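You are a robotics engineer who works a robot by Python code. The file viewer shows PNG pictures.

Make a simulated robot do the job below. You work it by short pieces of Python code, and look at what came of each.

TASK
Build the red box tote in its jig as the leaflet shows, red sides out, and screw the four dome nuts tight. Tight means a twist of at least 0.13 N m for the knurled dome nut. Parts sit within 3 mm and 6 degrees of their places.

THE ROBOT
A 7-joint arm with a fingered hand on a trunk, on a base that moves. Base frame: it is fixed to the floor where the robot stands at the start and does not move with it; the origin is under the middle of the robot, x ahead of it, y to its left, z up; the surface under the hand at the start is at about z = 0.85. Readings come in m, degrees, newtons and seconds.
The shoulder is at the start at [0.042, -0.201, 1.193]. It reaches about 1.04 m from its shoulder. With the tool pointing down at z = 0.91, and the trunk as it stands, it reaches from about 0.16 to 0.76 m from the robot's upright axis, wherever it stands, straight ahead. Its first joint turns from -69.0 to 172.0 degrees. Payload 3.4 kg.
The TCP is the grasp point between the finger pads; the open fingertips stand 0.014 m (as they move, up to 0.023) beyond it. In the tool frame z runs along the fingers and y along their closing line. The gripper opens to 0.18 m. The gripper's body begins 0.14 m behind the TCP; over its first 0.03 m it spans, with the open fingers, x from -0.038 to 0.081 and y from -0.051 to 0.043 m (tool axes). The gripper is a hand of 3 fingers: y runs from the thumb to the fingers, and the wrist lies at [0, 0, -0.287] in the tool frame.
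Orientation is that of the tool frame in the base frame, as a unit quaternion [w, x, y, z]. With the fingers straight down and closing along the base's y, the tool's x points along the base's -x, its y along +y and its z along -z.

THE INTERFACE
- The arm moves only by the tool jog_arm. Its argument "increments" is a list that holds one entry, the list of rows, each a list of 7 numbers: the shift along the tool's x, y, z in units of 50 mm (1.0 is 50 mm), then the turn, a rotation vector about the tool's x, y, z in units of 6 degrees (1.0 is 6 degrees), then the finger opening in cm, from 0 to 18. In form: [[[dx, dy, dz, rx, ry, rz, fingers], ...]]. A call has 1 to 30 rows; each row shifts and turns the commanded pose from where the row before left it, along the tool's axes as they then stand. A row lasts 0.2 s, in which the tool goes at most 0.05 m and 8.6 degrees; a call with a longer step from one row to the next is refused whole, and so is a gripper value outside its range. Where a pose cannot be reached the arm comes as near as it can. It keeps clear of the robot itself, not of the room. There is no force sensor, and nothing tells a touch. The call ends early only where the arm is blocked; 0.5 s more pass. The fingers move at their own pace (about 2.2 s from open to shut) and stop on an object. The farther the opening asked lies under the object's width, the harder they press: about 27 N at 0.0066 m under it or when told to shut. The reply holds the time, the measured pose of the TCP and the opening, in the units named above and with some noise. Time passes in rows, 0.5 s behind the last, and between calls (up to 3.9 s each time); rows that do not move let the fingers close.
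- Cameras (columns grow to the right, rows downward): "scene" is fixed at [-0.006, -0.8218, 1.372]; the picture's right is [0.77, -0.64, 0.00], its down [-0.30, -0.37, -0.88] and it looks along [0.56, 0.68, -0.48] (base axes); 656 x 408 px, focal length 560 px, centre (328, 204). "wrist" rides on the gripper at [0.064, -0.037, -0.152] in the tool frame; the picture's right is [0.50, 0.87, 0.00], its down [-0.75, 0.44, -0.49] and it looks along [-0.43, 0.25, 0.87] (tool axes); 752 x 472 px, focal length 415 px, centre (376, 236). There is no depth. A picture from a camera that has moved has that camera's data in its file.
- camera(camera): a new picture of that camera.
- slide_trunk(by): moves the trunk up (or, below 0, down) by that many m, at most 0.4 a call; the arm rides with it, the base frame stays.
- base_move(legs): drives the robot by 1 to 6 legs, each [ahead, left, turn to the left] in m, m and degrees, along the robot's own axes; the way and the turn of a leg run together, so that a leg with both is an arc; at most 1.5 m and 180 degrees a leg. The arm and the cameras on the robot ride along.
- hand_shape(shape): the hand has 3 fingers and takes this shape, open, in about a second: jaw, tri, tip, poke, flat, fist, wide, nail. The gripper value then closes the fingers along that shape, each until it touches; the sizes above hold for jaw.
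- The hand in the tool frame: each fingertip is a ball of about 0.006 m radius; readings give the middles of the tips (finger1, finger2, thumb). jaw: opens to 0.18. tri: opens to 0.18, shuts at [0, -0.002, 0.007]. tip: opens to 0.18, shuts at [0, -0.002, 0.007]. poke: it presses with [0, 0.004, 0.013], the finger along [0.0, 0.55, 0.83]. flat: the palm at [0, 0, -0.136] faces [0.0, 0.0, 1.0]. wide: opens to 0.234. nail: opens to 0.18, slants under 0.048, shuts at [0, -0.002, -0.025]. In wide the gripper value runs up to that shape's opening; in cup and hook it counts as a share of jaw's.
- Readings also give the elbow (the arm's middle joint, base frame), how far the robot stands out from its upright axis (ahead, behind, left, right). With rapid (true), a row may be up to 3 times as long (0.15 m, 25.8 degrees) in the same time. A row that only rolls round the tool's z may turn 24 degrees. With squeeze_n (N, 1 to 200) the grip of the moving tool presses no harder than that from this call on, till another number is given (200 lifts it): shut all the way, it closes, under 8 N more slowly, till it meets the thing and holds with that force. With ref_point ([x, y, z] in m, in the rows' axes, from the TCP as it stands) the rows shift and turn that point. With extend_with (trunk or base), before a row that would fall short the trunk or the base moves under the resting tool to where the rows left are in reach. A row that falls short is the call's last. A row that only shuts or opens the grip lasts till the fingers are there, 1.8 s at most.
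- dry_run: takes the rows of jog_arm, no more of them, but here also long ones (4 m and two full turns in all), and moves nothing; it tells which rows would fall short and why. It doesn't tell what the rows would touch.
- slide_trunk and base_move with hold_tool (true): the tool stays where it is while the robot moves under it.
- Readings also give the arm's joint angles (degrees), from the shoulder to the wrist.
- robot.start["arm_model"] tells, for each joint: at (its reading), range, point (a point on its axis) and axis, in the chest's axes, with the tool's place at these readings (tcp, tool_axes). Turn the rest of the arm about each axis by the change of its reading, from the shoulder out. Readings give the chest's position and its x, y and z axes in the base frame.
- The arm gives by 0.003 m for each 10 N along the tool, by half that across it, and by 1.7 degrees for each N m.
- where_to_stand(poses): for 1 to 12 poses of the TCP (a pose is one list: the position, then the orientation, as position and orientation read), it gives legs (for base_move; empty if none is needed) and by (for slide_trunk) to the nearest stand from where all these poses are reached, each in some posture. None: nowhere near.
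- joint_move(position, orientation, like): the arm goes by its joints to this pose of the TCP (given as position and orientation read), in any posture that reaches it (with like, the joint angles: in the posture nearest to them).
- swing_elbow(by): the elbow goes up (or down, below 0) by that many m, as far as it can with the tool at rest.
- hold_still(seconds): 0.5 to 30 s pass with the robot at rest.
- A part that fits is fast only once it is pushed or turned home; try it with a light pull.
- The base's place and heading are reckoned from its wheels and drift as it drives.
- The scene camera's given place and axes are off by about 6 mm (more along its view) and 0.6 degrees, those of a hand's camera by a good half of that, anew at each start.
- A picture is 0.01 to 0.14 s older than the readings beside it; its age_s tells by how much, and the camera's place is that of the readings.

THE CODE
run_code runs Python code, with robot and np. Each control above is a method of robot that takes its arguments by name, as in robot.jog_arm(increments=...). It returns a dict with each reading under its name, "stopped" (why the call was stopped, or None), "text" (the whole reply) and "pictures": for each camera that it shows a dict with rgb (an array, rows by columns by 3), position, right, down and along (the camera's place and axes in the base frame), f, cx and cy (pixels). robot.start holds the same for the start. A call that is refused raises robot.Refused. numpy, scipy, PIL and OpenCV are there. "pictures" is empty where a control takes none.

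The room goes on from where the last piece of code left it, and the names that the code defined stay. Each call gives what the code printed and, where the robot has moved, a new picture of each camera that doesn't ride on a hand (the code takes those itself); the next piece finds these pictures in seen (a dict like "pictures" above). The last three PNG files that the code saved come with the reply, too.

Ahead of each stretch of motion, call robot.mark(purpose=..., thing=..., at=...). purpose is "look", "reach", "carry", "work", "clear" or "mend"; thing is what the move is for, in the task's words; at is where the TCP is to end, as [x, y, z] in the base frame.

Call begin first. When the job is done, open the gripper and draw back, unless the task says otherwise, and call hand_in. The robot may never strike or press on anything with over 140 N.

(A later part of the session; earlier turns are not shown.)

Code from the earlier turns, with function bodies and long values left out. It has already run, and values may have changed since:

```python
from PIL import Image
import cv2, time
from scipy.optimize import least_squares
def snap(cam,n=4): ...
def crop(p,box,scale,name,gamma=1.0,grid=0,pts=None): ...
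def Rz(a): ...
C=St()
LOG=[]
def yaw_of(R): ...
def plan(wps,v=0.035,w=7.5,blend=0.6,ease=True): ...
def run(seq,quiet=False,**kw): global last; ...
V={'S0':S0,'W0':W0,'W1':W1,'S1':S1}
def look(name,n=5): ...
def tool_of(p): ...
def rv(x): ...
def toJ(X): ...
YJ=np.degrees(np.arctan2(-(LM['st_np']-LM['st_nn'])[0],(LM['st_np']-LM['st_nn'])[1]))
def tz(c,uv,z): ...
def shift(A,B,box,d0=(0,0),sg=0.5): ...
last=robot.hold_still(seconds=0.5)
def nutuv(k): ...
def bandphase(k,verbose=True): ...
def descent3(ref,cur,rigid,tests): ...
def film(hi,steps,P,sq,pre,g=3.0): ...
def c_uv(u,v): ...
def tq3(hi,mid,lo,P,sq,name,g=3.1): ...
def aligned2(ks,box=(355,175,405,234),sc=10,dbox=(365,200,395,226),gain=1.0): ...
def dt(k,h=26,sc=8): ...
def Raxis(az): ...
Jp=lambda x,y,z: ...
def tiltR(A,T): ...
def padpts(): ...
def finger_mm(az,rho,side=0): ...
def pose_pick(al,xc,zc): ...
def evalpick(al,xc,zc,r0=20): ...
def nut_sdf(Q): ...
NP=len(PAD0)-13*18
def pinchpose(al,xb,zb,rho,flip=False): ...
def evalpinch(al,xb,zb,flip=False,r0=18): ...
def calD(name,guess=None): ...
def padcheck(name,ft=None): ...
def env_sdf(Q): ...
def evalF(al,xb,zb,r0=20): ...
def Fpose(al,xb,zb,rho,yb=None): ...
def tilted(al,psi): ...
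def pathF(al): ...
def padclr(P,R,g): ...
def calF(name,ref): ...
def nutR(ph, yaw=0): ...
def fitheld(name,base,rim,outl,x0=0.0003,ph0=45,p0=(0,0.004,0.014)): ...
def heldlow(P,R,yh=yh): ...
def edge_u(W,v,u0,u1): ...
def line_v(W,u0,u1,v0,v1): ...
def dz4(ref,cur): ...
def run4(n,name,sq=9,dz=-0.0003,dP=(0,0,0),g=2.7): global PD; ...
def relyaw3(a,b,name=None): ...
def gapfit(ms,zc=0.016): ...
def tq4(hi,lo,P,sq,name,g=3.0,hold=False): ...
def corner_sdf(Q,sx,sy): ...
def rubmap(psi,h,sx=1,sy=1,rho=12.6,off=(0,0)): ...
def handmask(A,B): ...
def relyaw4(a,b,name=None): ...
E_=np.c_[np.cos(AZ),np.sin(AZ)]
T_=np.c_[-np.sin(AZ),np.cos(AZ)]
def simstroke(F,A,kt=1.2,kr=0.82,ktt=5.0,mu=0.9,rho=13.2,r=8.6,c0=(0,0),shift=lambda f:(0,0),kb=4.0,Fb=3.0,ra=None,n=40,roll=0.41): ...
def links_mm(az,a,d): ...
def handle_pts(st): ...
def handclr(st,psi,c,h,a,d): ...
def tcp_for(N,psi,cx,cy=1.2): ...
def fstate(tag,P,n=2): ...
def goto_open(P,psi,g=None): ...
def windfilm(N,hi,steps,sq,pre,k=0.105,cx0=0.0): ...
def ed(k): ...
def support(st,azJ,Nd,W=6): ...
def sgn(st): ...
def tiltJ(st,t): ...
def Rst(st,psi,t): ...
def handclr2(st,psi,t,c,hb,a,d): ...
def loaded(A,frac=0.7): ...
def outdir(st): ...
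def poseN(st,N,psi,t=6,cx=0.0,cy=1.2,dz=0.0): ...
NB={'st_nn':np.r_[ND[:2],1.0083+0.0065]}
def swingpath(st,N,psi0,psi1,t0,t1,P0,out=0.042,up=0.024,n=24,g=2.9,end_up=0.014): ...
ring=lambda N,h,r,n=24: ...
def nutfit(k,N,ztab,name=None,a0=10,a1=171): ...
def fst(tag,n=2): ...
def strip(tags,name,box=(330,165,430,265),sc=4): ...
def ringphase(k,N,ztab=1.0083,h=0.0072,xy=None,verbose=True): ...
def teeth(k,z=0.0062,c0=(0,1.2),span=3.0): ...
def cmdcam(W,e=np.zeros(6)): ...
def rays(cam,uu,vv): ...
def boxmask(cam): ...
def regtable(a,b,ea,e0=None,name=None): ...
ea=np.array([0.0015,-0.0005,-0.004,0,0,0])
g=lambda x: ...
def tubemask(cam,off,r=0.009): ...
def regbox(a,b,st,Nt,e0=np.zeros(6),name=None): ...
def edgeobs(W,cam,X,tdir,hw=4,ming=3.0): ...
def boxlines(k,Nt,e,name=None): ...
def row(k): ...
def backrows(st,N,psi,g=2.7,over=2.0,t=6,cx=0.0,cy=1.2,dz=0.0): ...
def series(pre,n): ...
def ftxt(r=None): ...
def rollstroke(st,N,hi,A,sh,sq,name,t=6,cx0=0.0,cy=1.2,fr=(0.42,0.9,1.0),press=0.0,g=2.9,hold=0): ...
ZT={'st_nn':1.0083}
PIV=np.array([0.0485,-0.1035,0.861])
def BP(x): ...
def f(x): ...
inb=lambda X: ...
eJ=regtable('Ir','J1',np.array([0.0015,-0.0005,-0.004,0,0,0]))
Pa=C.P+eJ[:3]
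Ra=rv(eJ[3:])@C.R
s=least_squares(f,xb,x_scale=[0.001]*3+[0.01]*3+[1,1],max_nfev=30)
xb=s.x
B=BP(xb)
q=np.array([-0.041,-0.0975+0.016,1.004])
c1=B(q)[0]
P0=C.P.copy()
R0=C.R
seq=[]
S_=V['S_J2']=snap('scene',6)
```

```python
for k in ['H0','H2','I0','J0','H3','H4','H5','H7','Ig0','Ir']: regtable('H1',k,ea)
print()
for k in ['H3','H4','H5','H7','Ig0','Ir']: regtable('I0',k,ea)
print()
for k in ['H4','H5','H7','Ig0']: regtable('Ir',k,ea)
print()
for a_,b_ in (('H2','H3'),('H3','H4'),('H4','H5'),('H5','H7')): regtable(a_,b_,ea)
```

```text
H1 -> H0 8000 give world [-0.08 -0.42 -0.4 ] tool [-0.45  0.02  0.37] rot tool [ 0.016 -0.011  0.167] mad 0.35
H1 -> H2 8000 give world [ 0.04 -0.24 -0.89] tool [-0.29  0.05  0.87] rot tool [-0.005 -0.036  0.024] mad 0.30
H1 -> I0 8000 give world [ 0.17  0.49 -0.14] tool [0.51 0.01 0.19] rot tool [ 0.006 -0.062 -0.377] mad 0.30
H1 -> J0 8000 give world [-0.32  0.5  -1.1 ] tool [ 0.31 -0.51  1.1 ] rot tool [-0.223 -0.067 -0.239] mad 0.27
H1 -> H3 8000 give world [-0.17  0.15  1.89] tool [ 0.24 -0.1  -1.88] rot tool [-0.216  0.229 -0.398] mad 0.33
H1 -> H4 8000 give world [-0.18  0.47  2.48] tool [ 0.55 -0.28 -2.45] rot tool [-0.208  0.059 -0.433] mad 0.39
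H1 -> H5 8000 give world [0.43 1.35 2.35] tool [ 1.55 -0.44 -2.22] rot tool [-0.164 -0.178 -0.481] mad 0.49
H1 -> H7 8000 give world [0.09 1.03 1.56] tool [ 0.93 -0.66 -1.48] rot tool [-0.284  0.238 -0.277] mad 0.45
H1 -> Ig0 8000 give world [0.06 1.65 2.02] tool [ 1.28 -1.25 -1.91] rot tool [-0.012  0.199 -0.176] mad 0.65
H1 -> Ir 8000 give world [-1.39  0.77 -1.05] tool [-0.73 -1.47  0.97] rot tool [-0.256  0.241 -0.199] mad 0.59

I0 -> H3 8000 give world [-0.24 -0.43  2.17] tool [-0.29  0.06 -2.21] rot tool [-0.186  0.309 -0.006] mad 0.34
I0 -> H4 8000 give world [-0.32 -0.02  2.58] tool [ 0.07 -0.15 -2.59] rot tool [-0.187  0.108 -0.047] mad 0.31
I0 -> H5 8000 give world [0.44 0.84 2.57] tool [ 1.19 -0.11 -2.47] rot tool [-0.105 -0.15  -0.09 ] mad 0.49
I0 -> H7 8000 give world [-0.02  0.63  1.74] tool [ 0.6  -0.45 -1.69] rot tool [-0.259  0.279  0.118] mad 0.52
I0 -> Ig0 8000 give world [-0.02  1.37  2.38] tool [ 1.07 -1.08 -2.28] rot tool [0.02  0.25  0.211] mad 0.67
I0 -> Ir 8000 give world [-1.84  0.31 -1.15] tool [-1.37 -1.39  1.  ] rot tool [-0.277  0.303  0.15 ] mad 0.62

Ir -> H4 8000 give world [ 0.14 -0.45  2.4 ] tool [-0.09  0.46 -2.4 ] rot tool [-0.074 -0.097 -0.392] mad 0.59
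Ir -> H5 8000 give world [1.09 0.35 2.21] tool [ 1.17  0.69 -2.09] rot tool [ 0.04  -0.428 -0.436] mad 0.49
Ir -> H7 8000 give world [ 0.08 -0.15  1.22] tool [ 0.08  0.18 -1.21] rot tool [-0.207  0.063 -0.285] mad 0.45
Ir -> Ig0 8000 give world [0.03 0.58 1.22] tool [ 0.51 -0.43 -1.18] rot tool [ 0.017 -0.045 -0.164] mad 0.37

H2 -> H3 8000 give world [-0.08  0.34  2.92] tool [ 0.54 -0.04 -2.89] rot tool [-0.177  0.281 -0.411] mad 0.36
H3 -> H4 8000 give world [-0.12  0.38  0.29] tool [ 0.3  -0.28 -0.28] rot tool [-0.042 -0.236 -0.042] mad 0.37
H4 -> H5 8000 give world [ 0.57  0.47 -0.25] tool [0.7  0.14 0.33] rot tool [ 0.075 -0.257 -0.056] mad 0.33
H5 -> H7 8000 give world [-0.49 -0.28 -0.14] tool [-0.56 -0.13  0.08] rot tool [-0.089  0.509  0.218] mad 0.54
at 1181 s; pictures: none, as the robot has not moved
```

```python
for k in ['D90r','D91r','D92r','D93r','D94r','E0r','E1r','E2r','E3r','E4r','G5','now']:
    if k in V:
        try: bandphase(k)
        except Exception as e: print(k,e)
def boxclr(st,Nt,P,R,g):
    """clearances in mm of the three fingers: tab/bars, this nut, handle"""
    sx,sy=sgn(st); H=handle_pts(st); foot=H[np.argmin(np.linalg.norm(H,axis=1))]; o=[]; tr=lambda X:((P+X@R.T/1000)-Nt)@Rz(YJ)*1000
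    for az in (30,150,-90):
        F_=tr(finger_mm(az,6.5+5*g,0)); L=tr(links_mm(az,6.5+5*g,0)); r=np.hypot(F_[:,0],F_[:,1])
        nut=np.where(F_[:,2]<8,r-8.8,np.hypot(r,F_[:,2]-6)-8.8).min()
        dd=np.c_[np.hypot(F_[:,0]-foot[0],F_[:,1]-foot[1])-7.0,F_[:,2]-14.0]; fer=(np.linalg.norm(np.maximum(dd,0),axis=1)+np.minimum(dd.max(1),0)).min()
        o.append((min(corner_sdf(F_,sx,sy)),nut,min(fer,np.sqrt(((F_[:,None]-H[None])**2).sum(2).min())-5.3,np.sqrt(((L[:,None]-H[None])**2).sum(2).min())-12.8)))
    return np.array(o).min(0).round(1)
st='st_nn'; Nt=np.array([0.4142,-0.1213,1.0083]); N=Nt+[0,0,0.0068]
P0=C.P.copy(); ex,ey=Rz(YJ)[:,0],Rz(YJ)[:,1]; Pe,Re=poseN(st,N,250,6)
print('now',boxclr(st,Nt,P0+[-0.002,0.003,0.005],C.R,2.9),((P0-Pe)@Rz(YJ)*1000).round(1))
wps=[(P0+[-0.001,0.001,0.010],C.R,2.9,0.008),(P0+ex*0.003+[0,0,0.021],Rst(st,212,6),2.9,0.010),(Pe-ex*0.005+ey*0.002+[0,0,0.013],Rst(st,230,6),2.9,0.010),(Pe+[0,0,0.007],Rst(st,250,6),2.9,0.01)]
sq=plan(wps,blend=0.4)
for s_ in sq: print(((s_[0]-Pe)@Rz(YJ)*1000).round(1),round(yaw_of(s_[1])%360),boxclr(st,Nt,*s_))
```

```text
D90r psi 84.0 world 3.7 tool 12.7 amp 0.043 span 110 c [1.52 1.91] dr -1.39 n 25
D91r psi 84.0 world 8.5 tool 2.5 amp 0.041 span 110 c [-6.95 -4.36] dr -0.43 n 15
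D92r psi 84.0 world 4.4 tool 13.4 amp 0.039 span 110 c [2.05 0.81] dr -1.52 n 30
D93r psi 84.0 world 1.4 tool 10.4 amp 0.053 span 110 c [2.29 1.43] dr -1.45 n 29
D94r psi 84.0 world 13.8 tool 7.8 amp 0.061 span 110 c [1.79 2.18] dr -1.43 n 29
E0r psi 100.0 world 3.0 tool 13.0 amp 0.115 span 110 c [1.45 0.31] dr 0.30 n 27
E1r psi 100.0 world 8.8 tool 3.8 amp 0.104 span 110 c [2.68 0.33] dr 0.35 n 26
E2r psi 100.0 world 13.8 tool 8.8 amp 0.114 span 110 c [1.65 1.11] dr -0.05 n 26
E3r psi 100.0 world 14.6 tool 9.6 amp 0.111 span 110 c [2.08 0.57] dr 0.07 n 26
E4r psi 100.0 world 8.3 tool 3.3 amp 0.075 span 110 c [2.32 0.54] dr 0.55 n 25
G5 psi 100.0 world 13.6 tool 8.6 amp 0.107 span 110 c [ 1.94 -0.35] dr 0.26 n 26
now psi 100.0 world 13.6 tool 8.6 amp 0.107 span 110 c [ 1.94 -0.35] dr 0.28 n 26
now [-1.2 -8.4  6.9] [-21.8   4.5  -6.3]
[-22.3   4.9  -1.8] 209 [-0.9 -8.2  9.3]
[-21.9   5.1   5.7] 210 [ 5.4 -4.1  8.8]
[-18.7   4.5  12.9] 213 [13.1  3.3 10. ]
[-13.9   3.6  14.1] 218 [15.8  5.6  9.9]
[-8.7  2.7 13.4] 225 [16.3  7.3 10.1]
[-4.7  1.8 12.3] 232 [15.5  8.   9.7]
[-2.8  1.1 10.3] 239 [14.1  7.   7.6]
[-1.1  0.4  8.3] 246 [11.9  6.6  5.6]
[0. 0. 7.] 250 [10.3  6.8  4.5]
at 1181 s; pictures: none, as the robot has not moved
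```

```python
e2=regtable('Ir','J2',ea); e7=ea
def where(k,e,pts,z):
    c=cmdcam(V[k],e); return [ (toJ(tz(c,np.array(uv,float),z))*1000).round(1) for uv in pts]
print('J2 dome nn, dome pn',where('J2',e2,[(442.5,204.5),(638,131)],1.0135),'tab corners',where('J2',e2,[(626.5,14),(589.5,27.5)],1.004))
crop(V['J2'],(400,0,680,240),4.5,'a.png',gamma=0.6,grid=20); crop(V['Ir'],(340,0,620,240),4.5,'b.png',gamma=0.6,grid=20)
for k,e in (('J2',e2),('Ir',ea)):
    boxlines(k,np.array([0.4148,-0.1213,1.0083])+ea[:3],e)
```

```text
Ir -> J2 8000 give world [-1.41  2.59  4.6 ] tool [ 0.5  -3.   -4.54] rot tool [-0.292  0.302 -0.028] mad 0.47
J2 dome nn, dome pn [array([ -39.7,  -96.5, 1013.5]), array([  42.9,  -96.7, 1013.5])] tab corners [array([  49.4,  -54.1, 1004. ]), array([  35.2,  -53.5, 1004. ])]
J2  far_out -- short_out -1.57(0.02) fartab_out 0.69(0.04) fartab_end -2.48(0.01) tab_in -- tab_out 0.25(0.06) near_out 0.57(0.02)
Ir  far_out -0.39(0.02) short_out -- fartab_out 0.38(0.01) fartab_end -2.30(0.01) tab_in 0.35(0.03) tab_out -0.53(0.03) near_out --
at 1181 s; pictures: a.png, b.png
```

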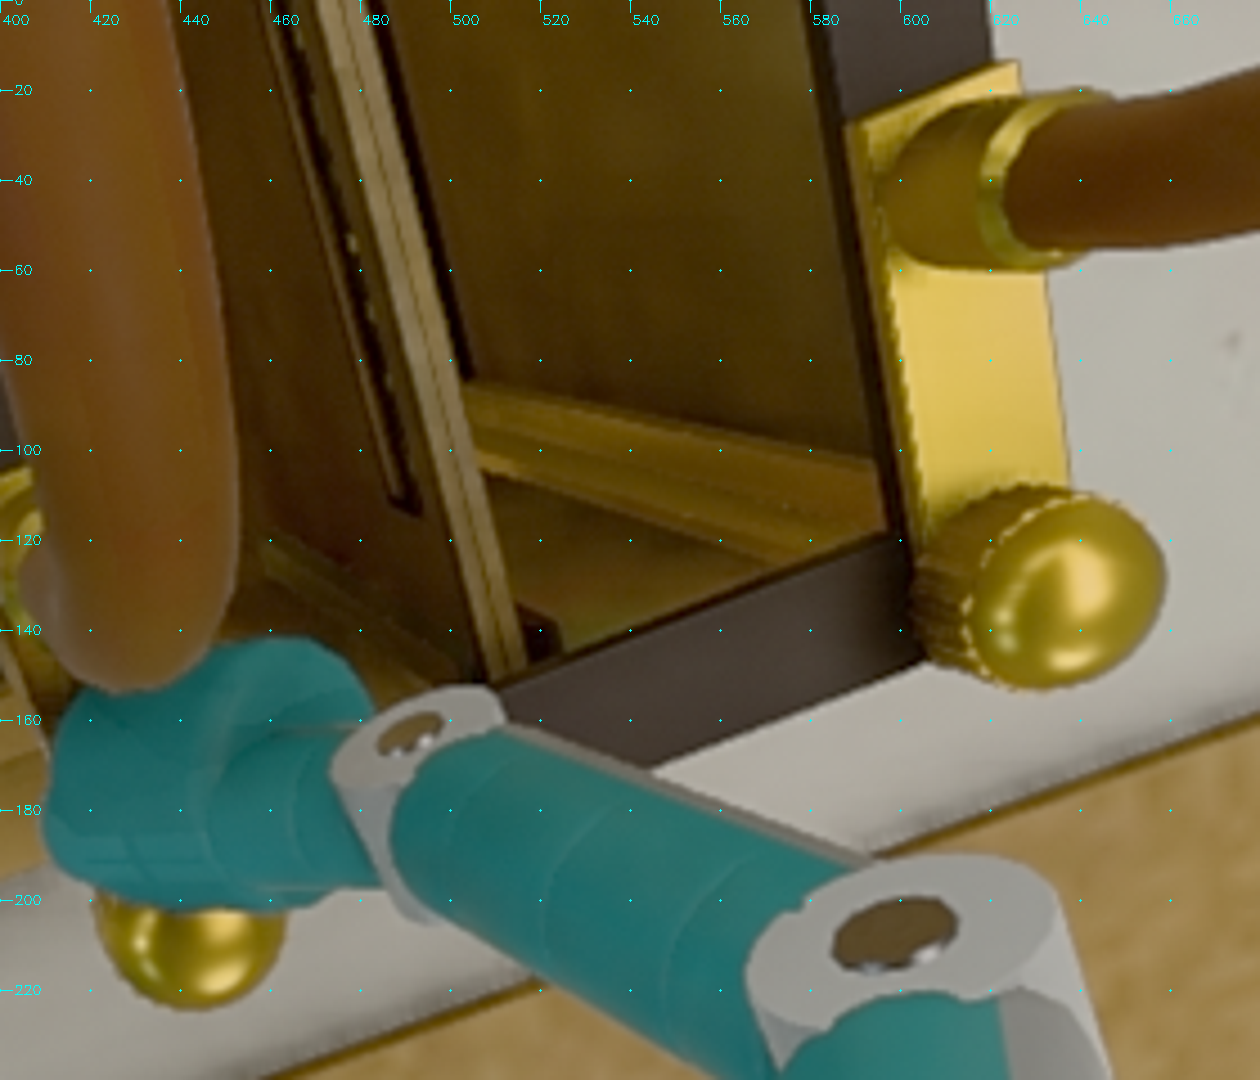

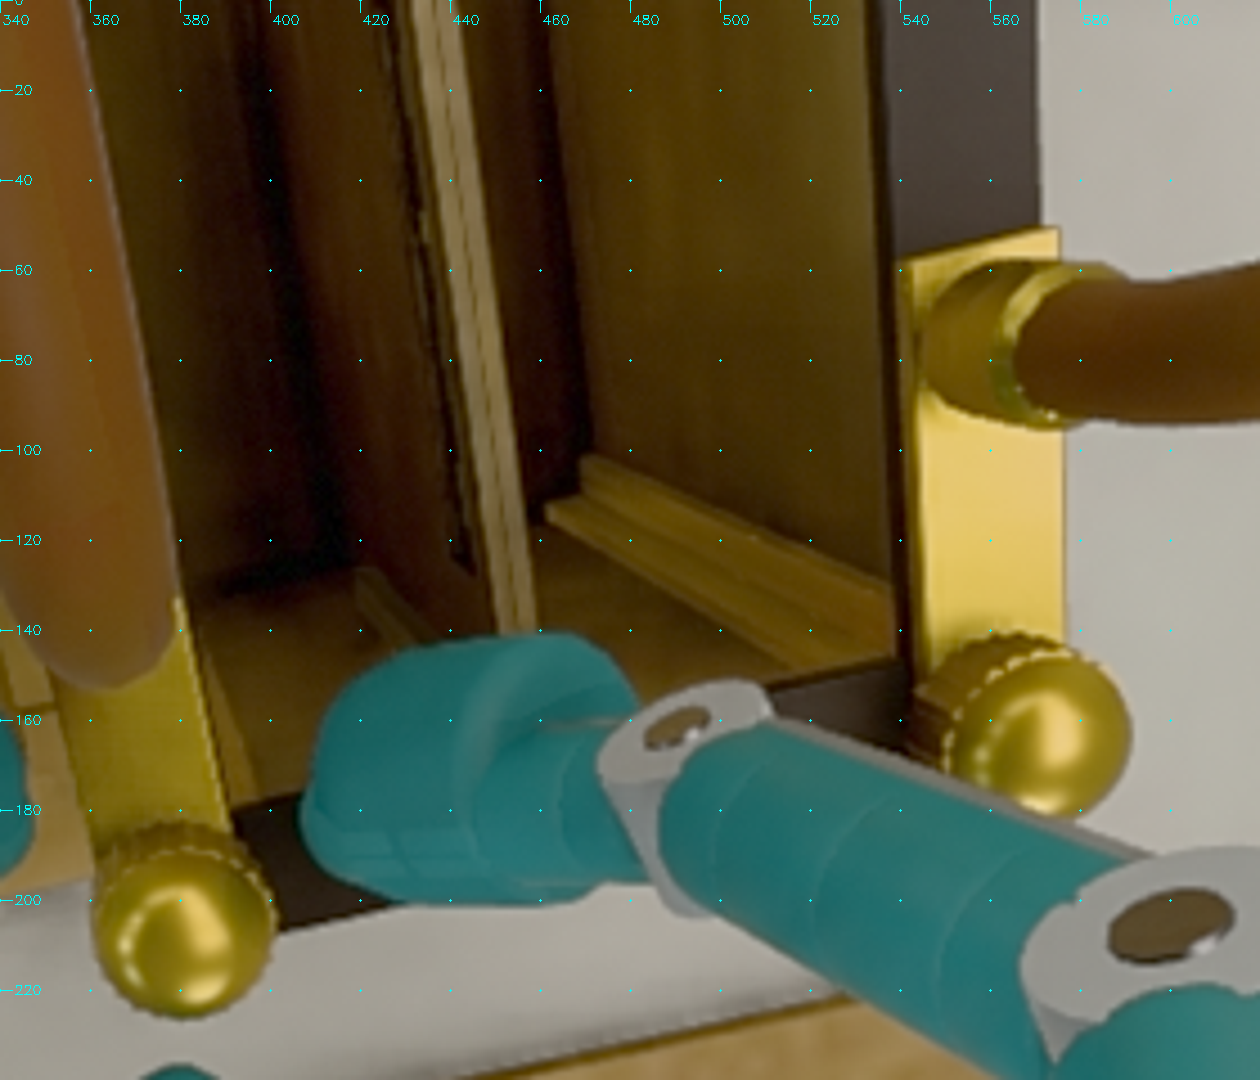

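```python
Nt=np.array([0.4149,-0.1214,1.0083]); N=Nt+[0,0,0.0068]; Pe,Re=poseN(st,N,250,6)
wps=[(P0+[-0.001,0.0015,0.011],C.R,2.9,0.008),(P0+ex*0.003+ey*0.001+[0,0,0.022],Rst(st,212,6),2.9,0.010),(Pe-ex*0.005+ey*0.002+[0,0,0.013],Rst(st,230,6),2.9,0.010),(Pe+[0,0,0.007],Rst(st,251,6),2.9,0.01),(Pe,Rst(st,249,6),2.9,0.006)]
sq=plan(wps,blend=0.4); print(np.array([boxclr(st,Nt,*s_) for s_ in sq])[2:].min(0),len(sq))
robot.mark(purpose='reach',thing='dome nut (near right corner)',at=[float(x) for x in Pe])
run(sq); look('K0',1); look('K0',5); print(ftxt()); nutfit('K0',N,1.0083,'a.png'); teeth('K0',z=0.0064,c0=(-1,1.8),span=2.4); boxlines('K0',Nt,np.zeros(6)); boxlines('J0',Nt,np.zeros(6))
```

```text
[4.6 4.4 4.2] 10
t 1183.6 P [ 0.4154 -0.1199  1.0203] err mm [ 2.2  1.5 -1.7] rot err [-0.25 -0.12  0.02] yaw -111.1 gap 0.0293 q [92.4, 78.5, -93.1, 121.1, -91.6, 82.9, -116.6] stopped None
t1183.6 a [21.8 21.3 20.5] d [ 0.7 -0.5 -0.3] z [6.9 6.6 6.2] gap 29.3
K0 xy [ 0.4141 -0.123 ] shift mm [-0.81 -1.6 ] tool [-1.78  1.    7.13] dr 1.01 n 33 mad 0.38
K0 psi 249 c [-2.95  1.8 ] world phase 4.4 score 21.43 amp 7.84 vis 1.00 | alt [13.01 -3.4   2.7   9.58]
K0  far_out -1.28(0.02) short_out -1.79(0.02) fartab_out -- fartab_end -2.91(0.00) tab_in -2.86(0.08) tab_out -0.70(0.05) near_out -0.50(0.78)
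J0  far_out -0.91(0.06) short_out -0.38(0.02) fartab_out 0.24(0.01) fartab_end -- tab_in -1.48(0.30) tab_out -0.23(0.10) near_out 0.82(0.02)
at 1184 s; pictures: scene, a.png
```

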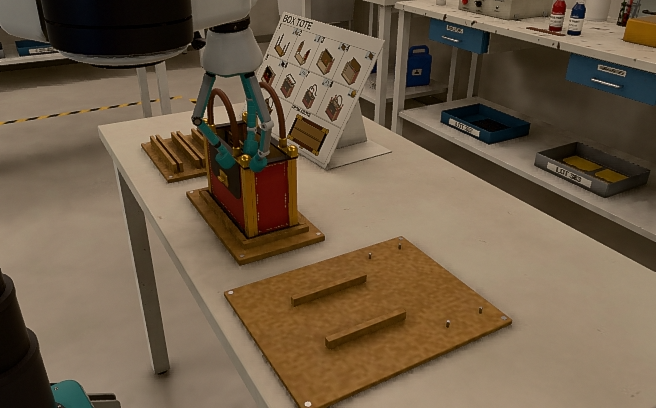

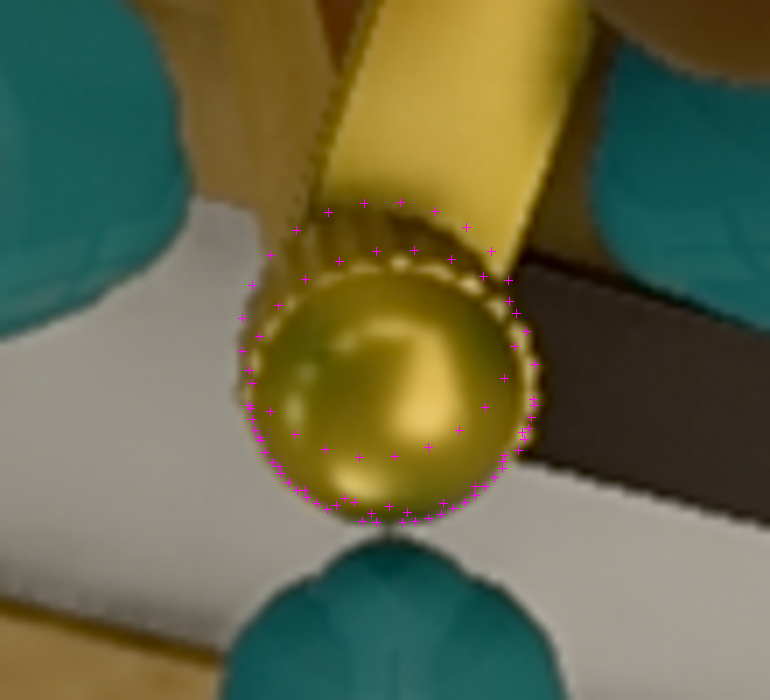

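```python
def aligned(keys,ref,box=(352,176,412,232),sc=6.2,dom=(364,196,398,224)):
    ims=[]
    for k in keys:
        best=None
        for du in (-3,0,3):
            for dv in (-3,0,3):
                d,q=shift(V[ref],V[k],dom,d0=np.array([du,dv],float))
                if best is None or q>best[1]: best=(d,q)
        d=best[0]; M=np.array([[1/sc,0,box[0]+d[0]],[0,1/sc,box[1]+d[1]]])
        im=cv2.warpAffine(V[k]['rgb'].astype(np.float32),M,(int((box[2]-box[0])*sc),int((box[3]-box[1])*sc)),flags=cv2.INTER_CUBIC|cv2.WARP_INVERSE_MAP)
        im=(np.clip(im/170,0,1)**0.6*255).astype(np.uint8); cv2.putText(im,'%s %.2f'%(k,best[1]),(4,16),0,0.55,(255,255,255),1); ims.append(im)
    return ims
ims=aligned(['E0r','E1r','E2r','E3r','E4r','G5'],'E3r',box=(350,172,410,228),sc=8)
Image.fromarray(np.vstack([np.hstack(ims[:3]),np.hstack(ims[3:])])).save('a.png')
ims=aligned(['H1','I0','J0','K0'],'H1',box=(350,180,410,236),sc=10,dom=(366,200,396,226))
Image.fromarray(np.vstack([np.hstack(ims[:2]),np.hstack(ims[2:])])).save('b.png')
```

```text
at 1184 s; pictures: a.png, b.png
```

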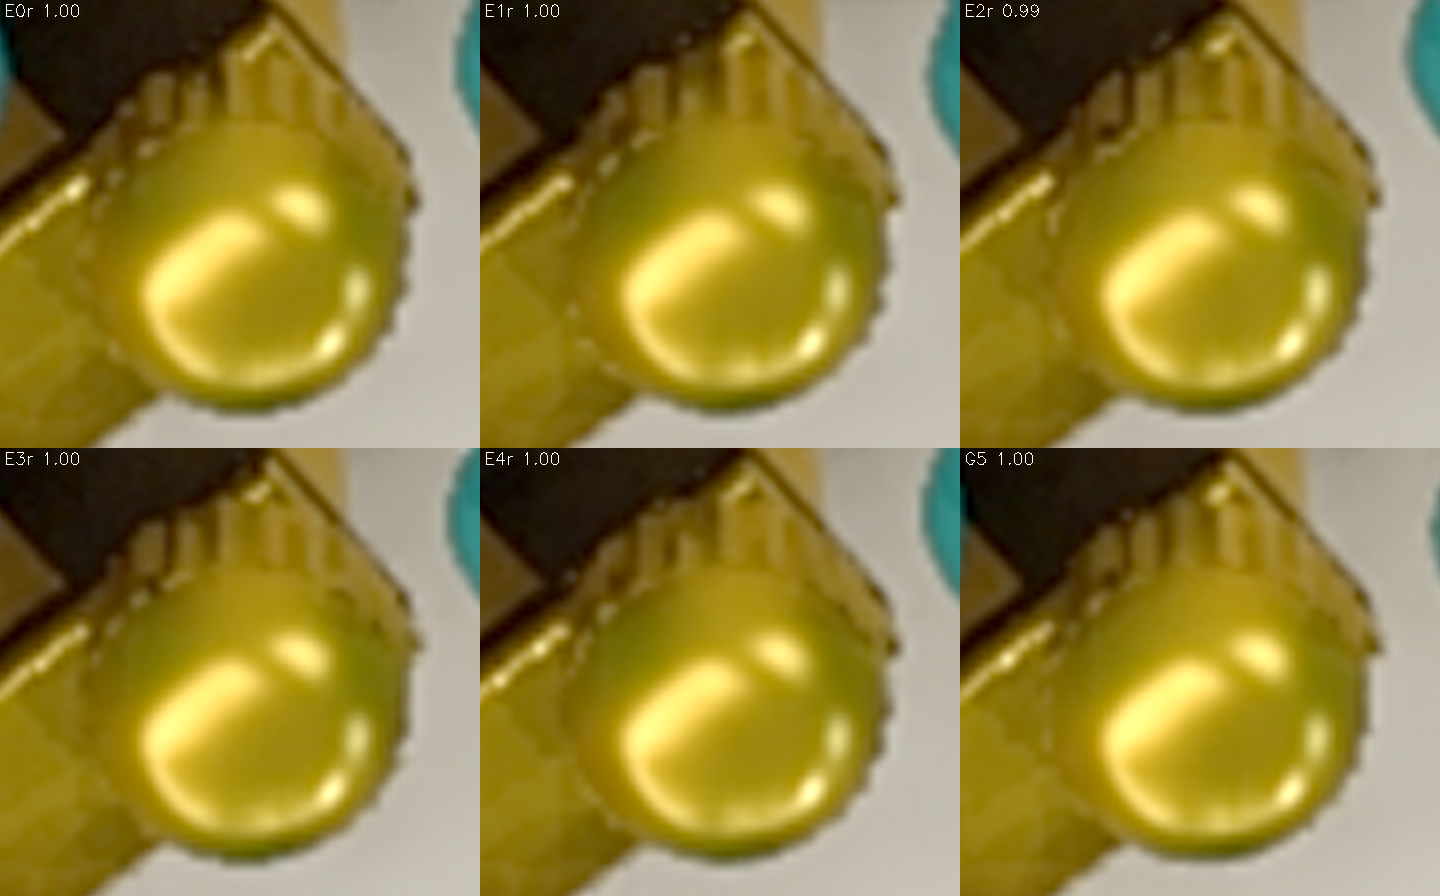

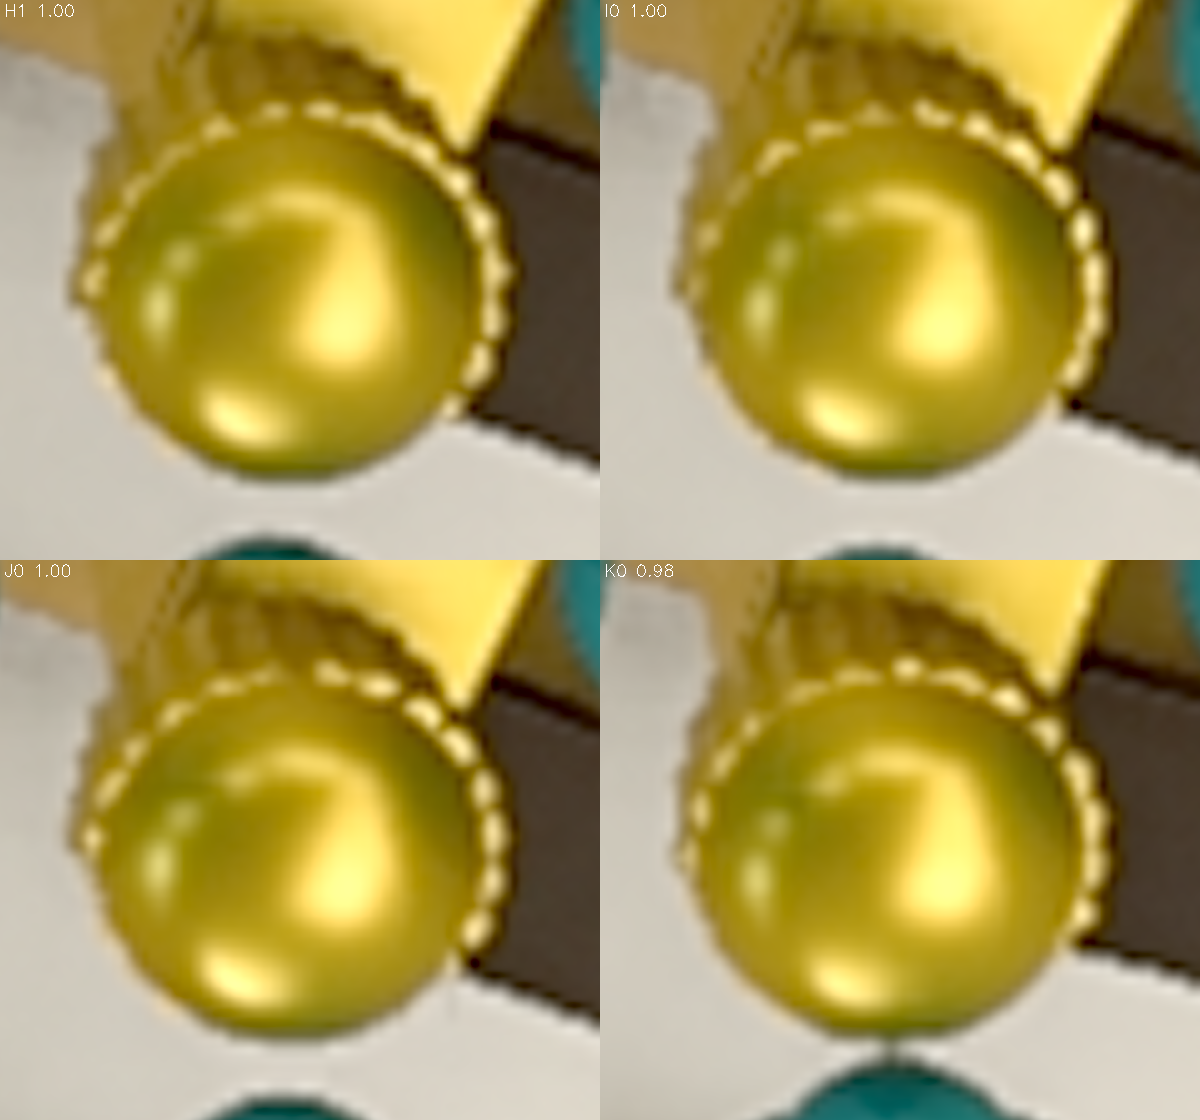

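```python
N=np.array([0.4141,-0.1229,1.0083+0.0068]); NB[st]=N
def shortstroke(st,N,hi,A,sq,name,press=4.0,cx0=0.6,sh=0.0,t=6,cy=1.2,g=2.9,fr=(0.2,1.0)):
    seq=[]; P,R=poseN(st,N,hi,t,cx0,cy)
    if np.linalg.norm(P-C.P)>2e-4 or abs((yaw_of(C.R)-yaw_of(R)+180)%360-180)>0.5: seq+=[(P,R,C.g)]
    seq+=[(P,R,0)]+[poseN(st,N,hi-A*f,t,cx0+sh*f,cy,dz=-press)+(0,) for f in fr]
    run(seq,quiet=True,rapid=True,squeeze_n=sq); look(name+'g',1); print(ftxt(),'err',((tool_of(V[name+'g'])[0]-C.P)*1000).round(1)); ft=np.array(last['fingertips'])*1000
    ok=(ft[:,:2]*E_).sum(1).min()>6.5 and np.abs((ft[:,:2]*T_).sum(1)).max()<6
    if not ok: print('grip is off'); return False
    Pr=poseN(st,N,hi-A,t,cx0,cy)[0]
    run([(Pr,C.R,g)]+[(Pr,C.R,g)]+[poseN(st,N,hi-A+(A+1.5)*f,t,cx0,cy)+(g,) for f in (0.5,1.0)]+[(P,R,g)],quiet=True,rapid=True); look(name,5)
    nutfit(name,N,ZT[st]); return teeth(name,z=0.007+N[2]-ZT[st]-0.0074,c0=(cx0-1,cy+0.6),span=2.4)
robot.mark(purpose='work',thing='dome nut (near right corner)',at=[float(x) for x in poseN(st,N,234,6)[0]])
b=shortstroke(st,N,249,15,17,'K1')
ims=[crop(V[k],(325,155,435,255),4.5,'tmp.png',gamma=0.7) for k in ('K0','K1g','K1') if k in V]; Image.fromarray(np.hstack(ims)).save('s.png')
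```

```text
t1185.9 a [12.  12.9  8.6] d [-4.  -2.9  0.2] z [6.5 6.1 6.1] gap 15.3 err [-0.1  1.1 -0.1]
K1 xy [ 0.4145 -0.1223] shift mm [0.39 0.64] tool [1.3  1.31 7.37] dr 0.99 n 33 mad 0.38
K1 psi 249 c [0.5 2.1] world phase 4.9 score 20.33 amp 6.93 vis 1.00 | alt [11.97 -0.1   2.85  9.84]
at 1187 s; pictures: scene, tmp.png, s.png
```

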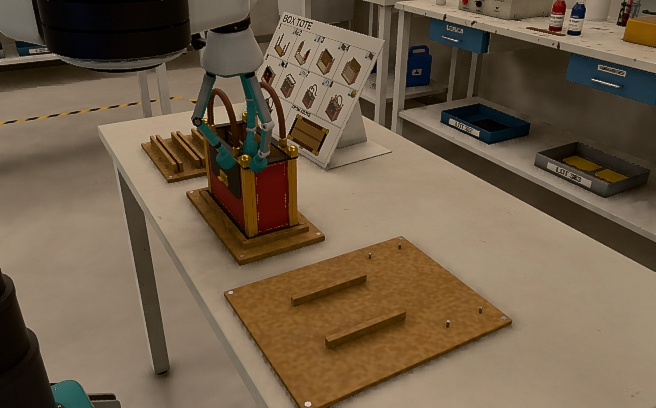

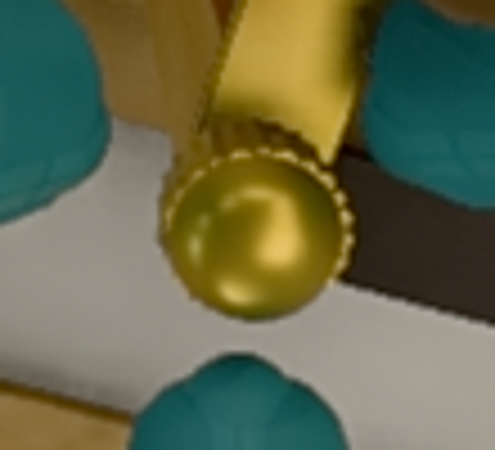

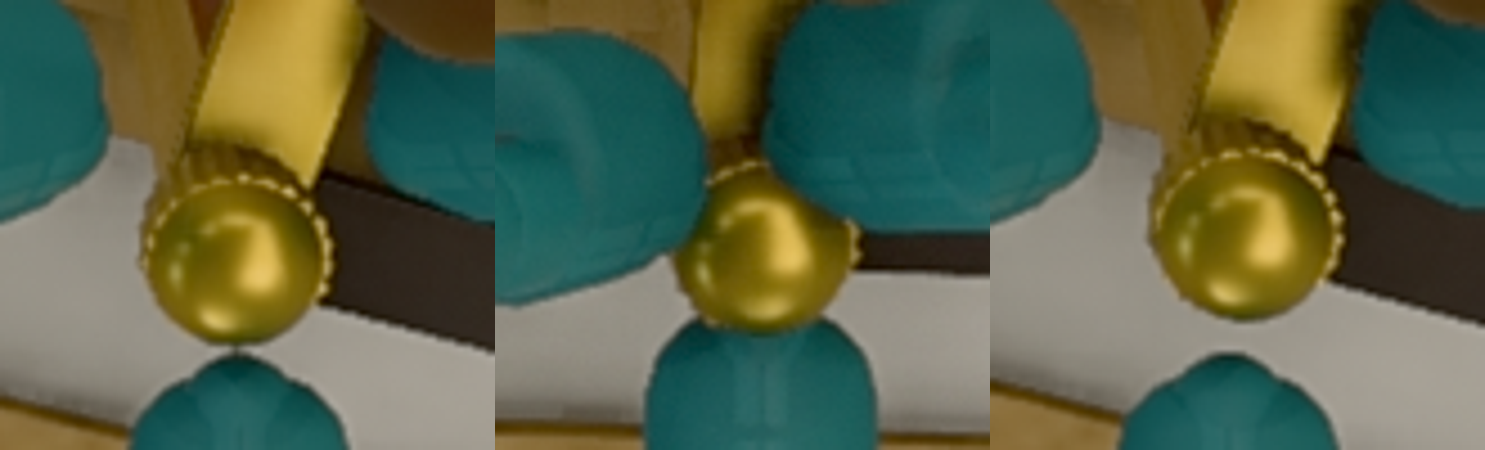

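```python
eK=regtable('K1','K1g',ea); e0_=regtable('K1','K0',ea)
Nt=np.array([0.4145,-0.1223,1.0083])+ea[:3]
for k,e in (('K0',e0_),('K1g',eK),('K1',ea)): boxlines(k,Nt,e)
teeth('K1g',z=0.004,c0=(0,2.5),span=2.7); teeth('K1',z=0.0064,c0=(0,2),span=2)
for k in ('K0','K1g','K1'):
    r=V[k]['read']; print(k,np.round(np.array(r['chest position'])*1000,1),r['chest axes'][2],r['joint angles'])
a=crop(V['K1g'],(310,140,450,275),6,'a.png',gamma=0.7)
```

```text
K1 -> K1g 8000 give world [-1.99  0.94  1.33] tool [-0.27 -2.12 -1.44] rot tool [-0.289  0.047 -0.201] mad 0.36
K1 -> K0 8000 give world [ 0.16  0.77 -0.69] tool [ 0.72 -0.17  0.75] rot tool [-0.184  0.031  0.355] mad 0.34
K0  far_out -0.75(0.13) short_out -0.09(0.08) fartab_out -- fartab_end -2.33(0.02) tab_in -2.73(0.11) tab_out -0.43(0.07) near_out 0.05(0.09)
K1g  far_out -1.88(0.06) short_out 0.08(0.03) fartab_out -1.09(0.02) fartab_end -2.30(0.04) tab_in -- tab_out -1.07(0.07) near_out -0.57(0.04)
K1  far_out -0.24(0.13) short_out -0.26(0.08) fartab_out -- fartab_end -2.47(0.03) tab_in -2.80(0.05) tab_out -0.09(0.06) near_out 0.58(0.63)
K1g psi 234 c [0.75 2.95] world phase 4.0 score 11.57 amp 2.35 vis 0.45 | alt [ 8.7  -0.3   4.   13.48]
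K1 psi 249 c [0.4 2.1] world phase 4.9 score 20.29 amp 5.77 vis 1.00 | alt [11.02 -0.2   2.85 10.26]
K0 [  25.7  168.7 1315.7] [0.011, -0.0055, 0.9999] [92.4, 78.5, -93.1, 121.1, -91.6, 82.9, -116.6]
K1g [  23.3  170.2 1316.6] [0.01, -0.0051, 0.9999] [91.4, 78.8, -92.3, 121.1, -91.8, 82.9, -102.3]
K1 [  24.5  170.3 1316.4] [0.011, -0.0056, 0.9999] [90.9, 79.0, -91.3, 121.3, -91.8, 83.3, -117.3]
at 1187 s; pictures: a.png
```

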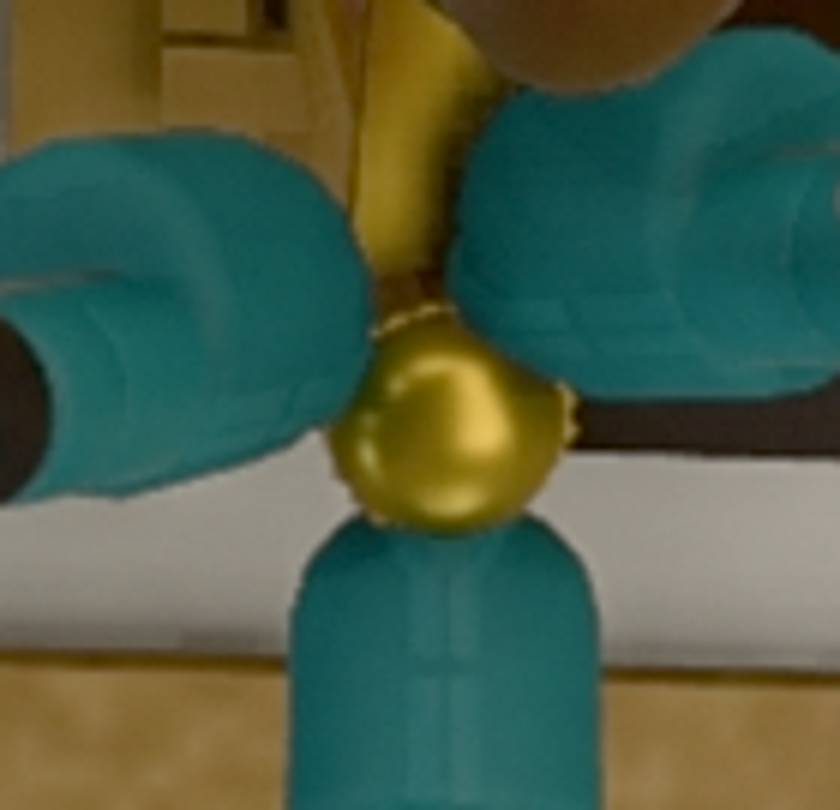

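```python
V['Ig']=dict(V['Ig0']); V['Ig']['rgb']=np.mean([V['Ig%d'%i]['rgb'] for i in range(6)],0)
for nm,bx in (('f2',(362,222,410,250)),('f1',(378,170,420,212)),('th',(335,165,376,215)),('nut',(362,205,392,226))):
    print(nm,[np.round(shift(V['Ig0'],V['Ig%d'%i],bx)[0],2).tolist() for i in (1,3,5)])
ims=[crop(V[k],(350,182,410,238),10,'tmp.png',gamma=0.6) for k in ('Ig','Ir')]+[crop(V[k],(350,176,410,232),10,'tmp.png',gamma=0.55) for k in ('E3g','E3r')]
Image.fromarray(np.vstack([np.hstack(ims[:2]),np.hstack(ims[2:])])).save('a.png')
for k in ('E0','E1','E2','E3','E4','D7','D8','D90','D92','D94'):
    try: relyaw4(k+'g',k+'r')
    except Exception as e: print(k,e)
```

```text
f2 [[-0.0, 0.0], [-0.0, -0.0], [-0.0, 0.0]]
f1 [[0.01, -0.0], [0.01, 0.0], [0.01, -0.0]]
th [[-0.01, -0.0], [-0.01, -0.0], [-0.0, -0.01]]
nut [[0.0, -0.01], [0.0, -0.01], [0.0, -0.01]]
E0g E0r 6839 1803 dP [-0.4   0.2   0.15] drot [-0.018  0.012 -0.078] mad 0.62 -> raw 0.05, corrected 0.05 Nm
E1g E1r 6586 1539 dP [-0.25  1.18  0.51] drot [ 0.088  0.03  -0.109] mad 0.66 -> raw 0.06, corrected 0.11 Nm
E2g E2r 6595 1667 dP [-0.41  1.18  1.65] drot [ 0.005  0.039 -0.034] mad 0.63 -> raw 0.02, corrected 0.07 Nm
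E3g E3r 6465 1561 dP [-0.43  0.16 -0.23] drot [ 0.011  0.086 -0.094] mad 0.56 -> raw 0.06, corrected 0.06 Nm
E4g E4r 6867 1877 dP [-0.51 -0.56  0.35] drot [-0.016  0.004 -0.155] mad 0.58 -> raw 0.09, corrected 0.07 Nm
D7g D7r 6494 2550 dP [0.51 0.65 0.35] drot [ 0.033 -0.031  0.031] mad 0.42 -> raw -0.02, corrected 0.01 Nm
D8g D8r 6610 2613 dP [0.53 1.09 0.91] drot [-0.017 -0.089 -0.023] mad 0.43 -> raw 0.01, corrected 0.06 Nm
D90g D90r 6676 2629 dP [0.88 0.86 0.95] drot [-0.039 -0.131 -0.006] mad 0.46 -> raw 0.00, corrected 0.04 Nm
D92g D92r 6537 2527 dP [-0.33  0.28  0.06] drot [0.035 0.083 0.068] mad 0.43 -> raw -0.04, corrected -0.03 Nm
D94g D94r 6528 2543 dP [0.32 0.84 0.75] drot [ 0.037 -0.023 -0.119] mad 0.4 -> raw 0.07, corrected 0.10 Nm
at 1187 s; pictures: tmp.png, a.png
```

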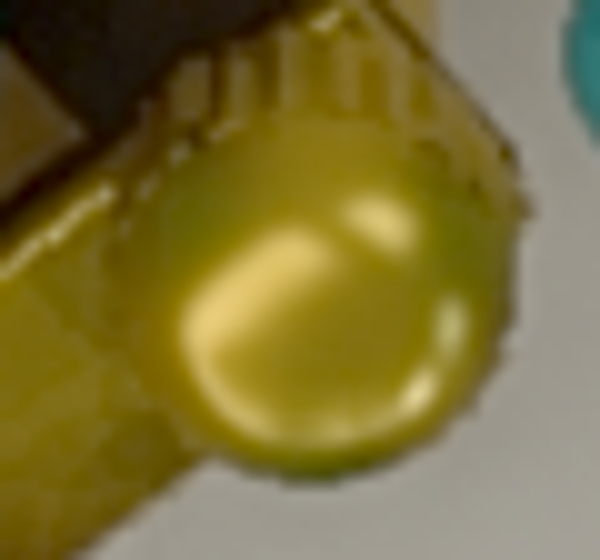

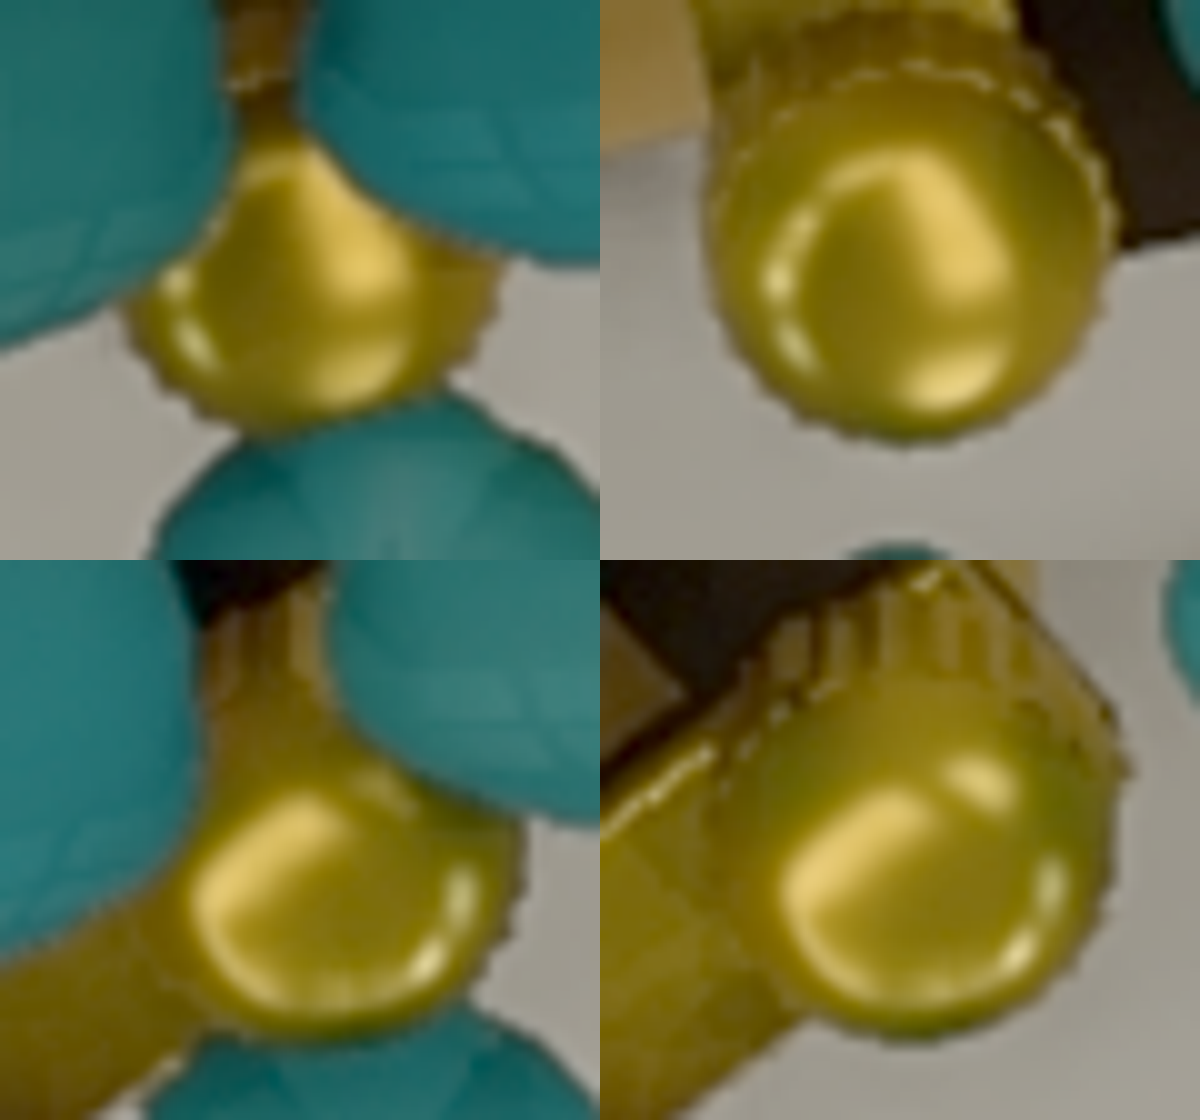

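```python
N=np.array([0.4145,-0.1223,1.0083+0.0072]); NB[st]=N; hi=249; A=24; cx0=1.2
P,R=poseN(st,N,hi,6,cx0); Re=Rst(st,hi-A,6)
robot.mark(purpose='work',thing='dome nut (near right corner)',at=[float(x) for x in P])
run([(P,R,2.9),(P,R,0),(P,Rst(st,hi-8,6),0),(P,Re,0)],quiet=True,rapid=True,squeeze_n=12); look('L0',1); print(ftxt())
for k in ('L1','L2'):
    ft=np.array(last['fingertips'])*1000
    if (ft[:,:2]*E_).sum(1).min()<8: print('grip off'); break
    last=robot.hold_still(seconds=0.5); look(k,1); print(ftxt())
ft=np.array(last['fingertips'])*1000
if (ft[:,:2]*E_).sum(1).min()>6.5:
    run([(P,Re,2.9)],quiet=True); look('Lr',4); print(ftxt())
    for k in ('L0','L1','L2'):
        if k in V: relyaw4(k,'Lr')
for nm,bx in (('f2',(358,224,412,255)),('f1',(385,165,425,212)),('th',(330,165,372,215)),('nut',(366,203,394,222))):
    print(nm,[np.round(shift(V['L0'],V[k],bx)[0],2).tolist() for k in ('L1','L2') if k in V])
ims=[crop(V[k],(325,155,435,255),3.6,'tmp.png',gamma=0.7) for k in ('L0','L1','L2','Lr') if k in V]; Image.fromarray(np.hstack(ims)).save('s.png')
```

```text
t1189.3 a [12.7 12.7 11.4] d [-2.2 -1.6 -0.3] z [6.5 7.3 6.8] gap 13.7
t1189.8 a [13.5 12.8 10.3] d [-0.5  3.5  0.3] z [7.1 6.5 6.2] gap 14.3
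t1190.3 a [13.5 12.8 10.3] d [-0.5  3.5  0.3] z [7.1 6.5 6.2] gap 14.2
t1191.7 a [20.6 20.8 19.6] d [-0.3  0.6  0.2] z [7.  7.9 7.1] gap 27.5
L0 Lr 7000 546 dP [-0.35 -0.19 -0.08] drot [ 0.083 -0.031 -0.327] mad 0.48 -> raw 0.19, corrected 0.19 Nm
L1 Lr 7000 550 dP [ 0.28 -1.01 -0.5 ] drot [-0.041 -0.032 -0.099] mad 0.43 -> raw 0.06, corrected 0.02 Nm
L2 Lr 7000 559 dP [ 0.23 -1.05 -0.27] drot [-0.021 -0.061 -0.108] mad 0.49 -> raw 0.06, corrected 0.02 Nm
f2 [[-4.47, 1.29], [-5.93, 3.3]]
f1 [[1.69, 1.23], [2.22, 1.33]]
th [[2.05, 1.87], [2.53, 1.98]]
nut [[1.67, 1.03], [2.14, 1.15]]
at 1192 s; pictures: scene, tmp.png, s.png
```

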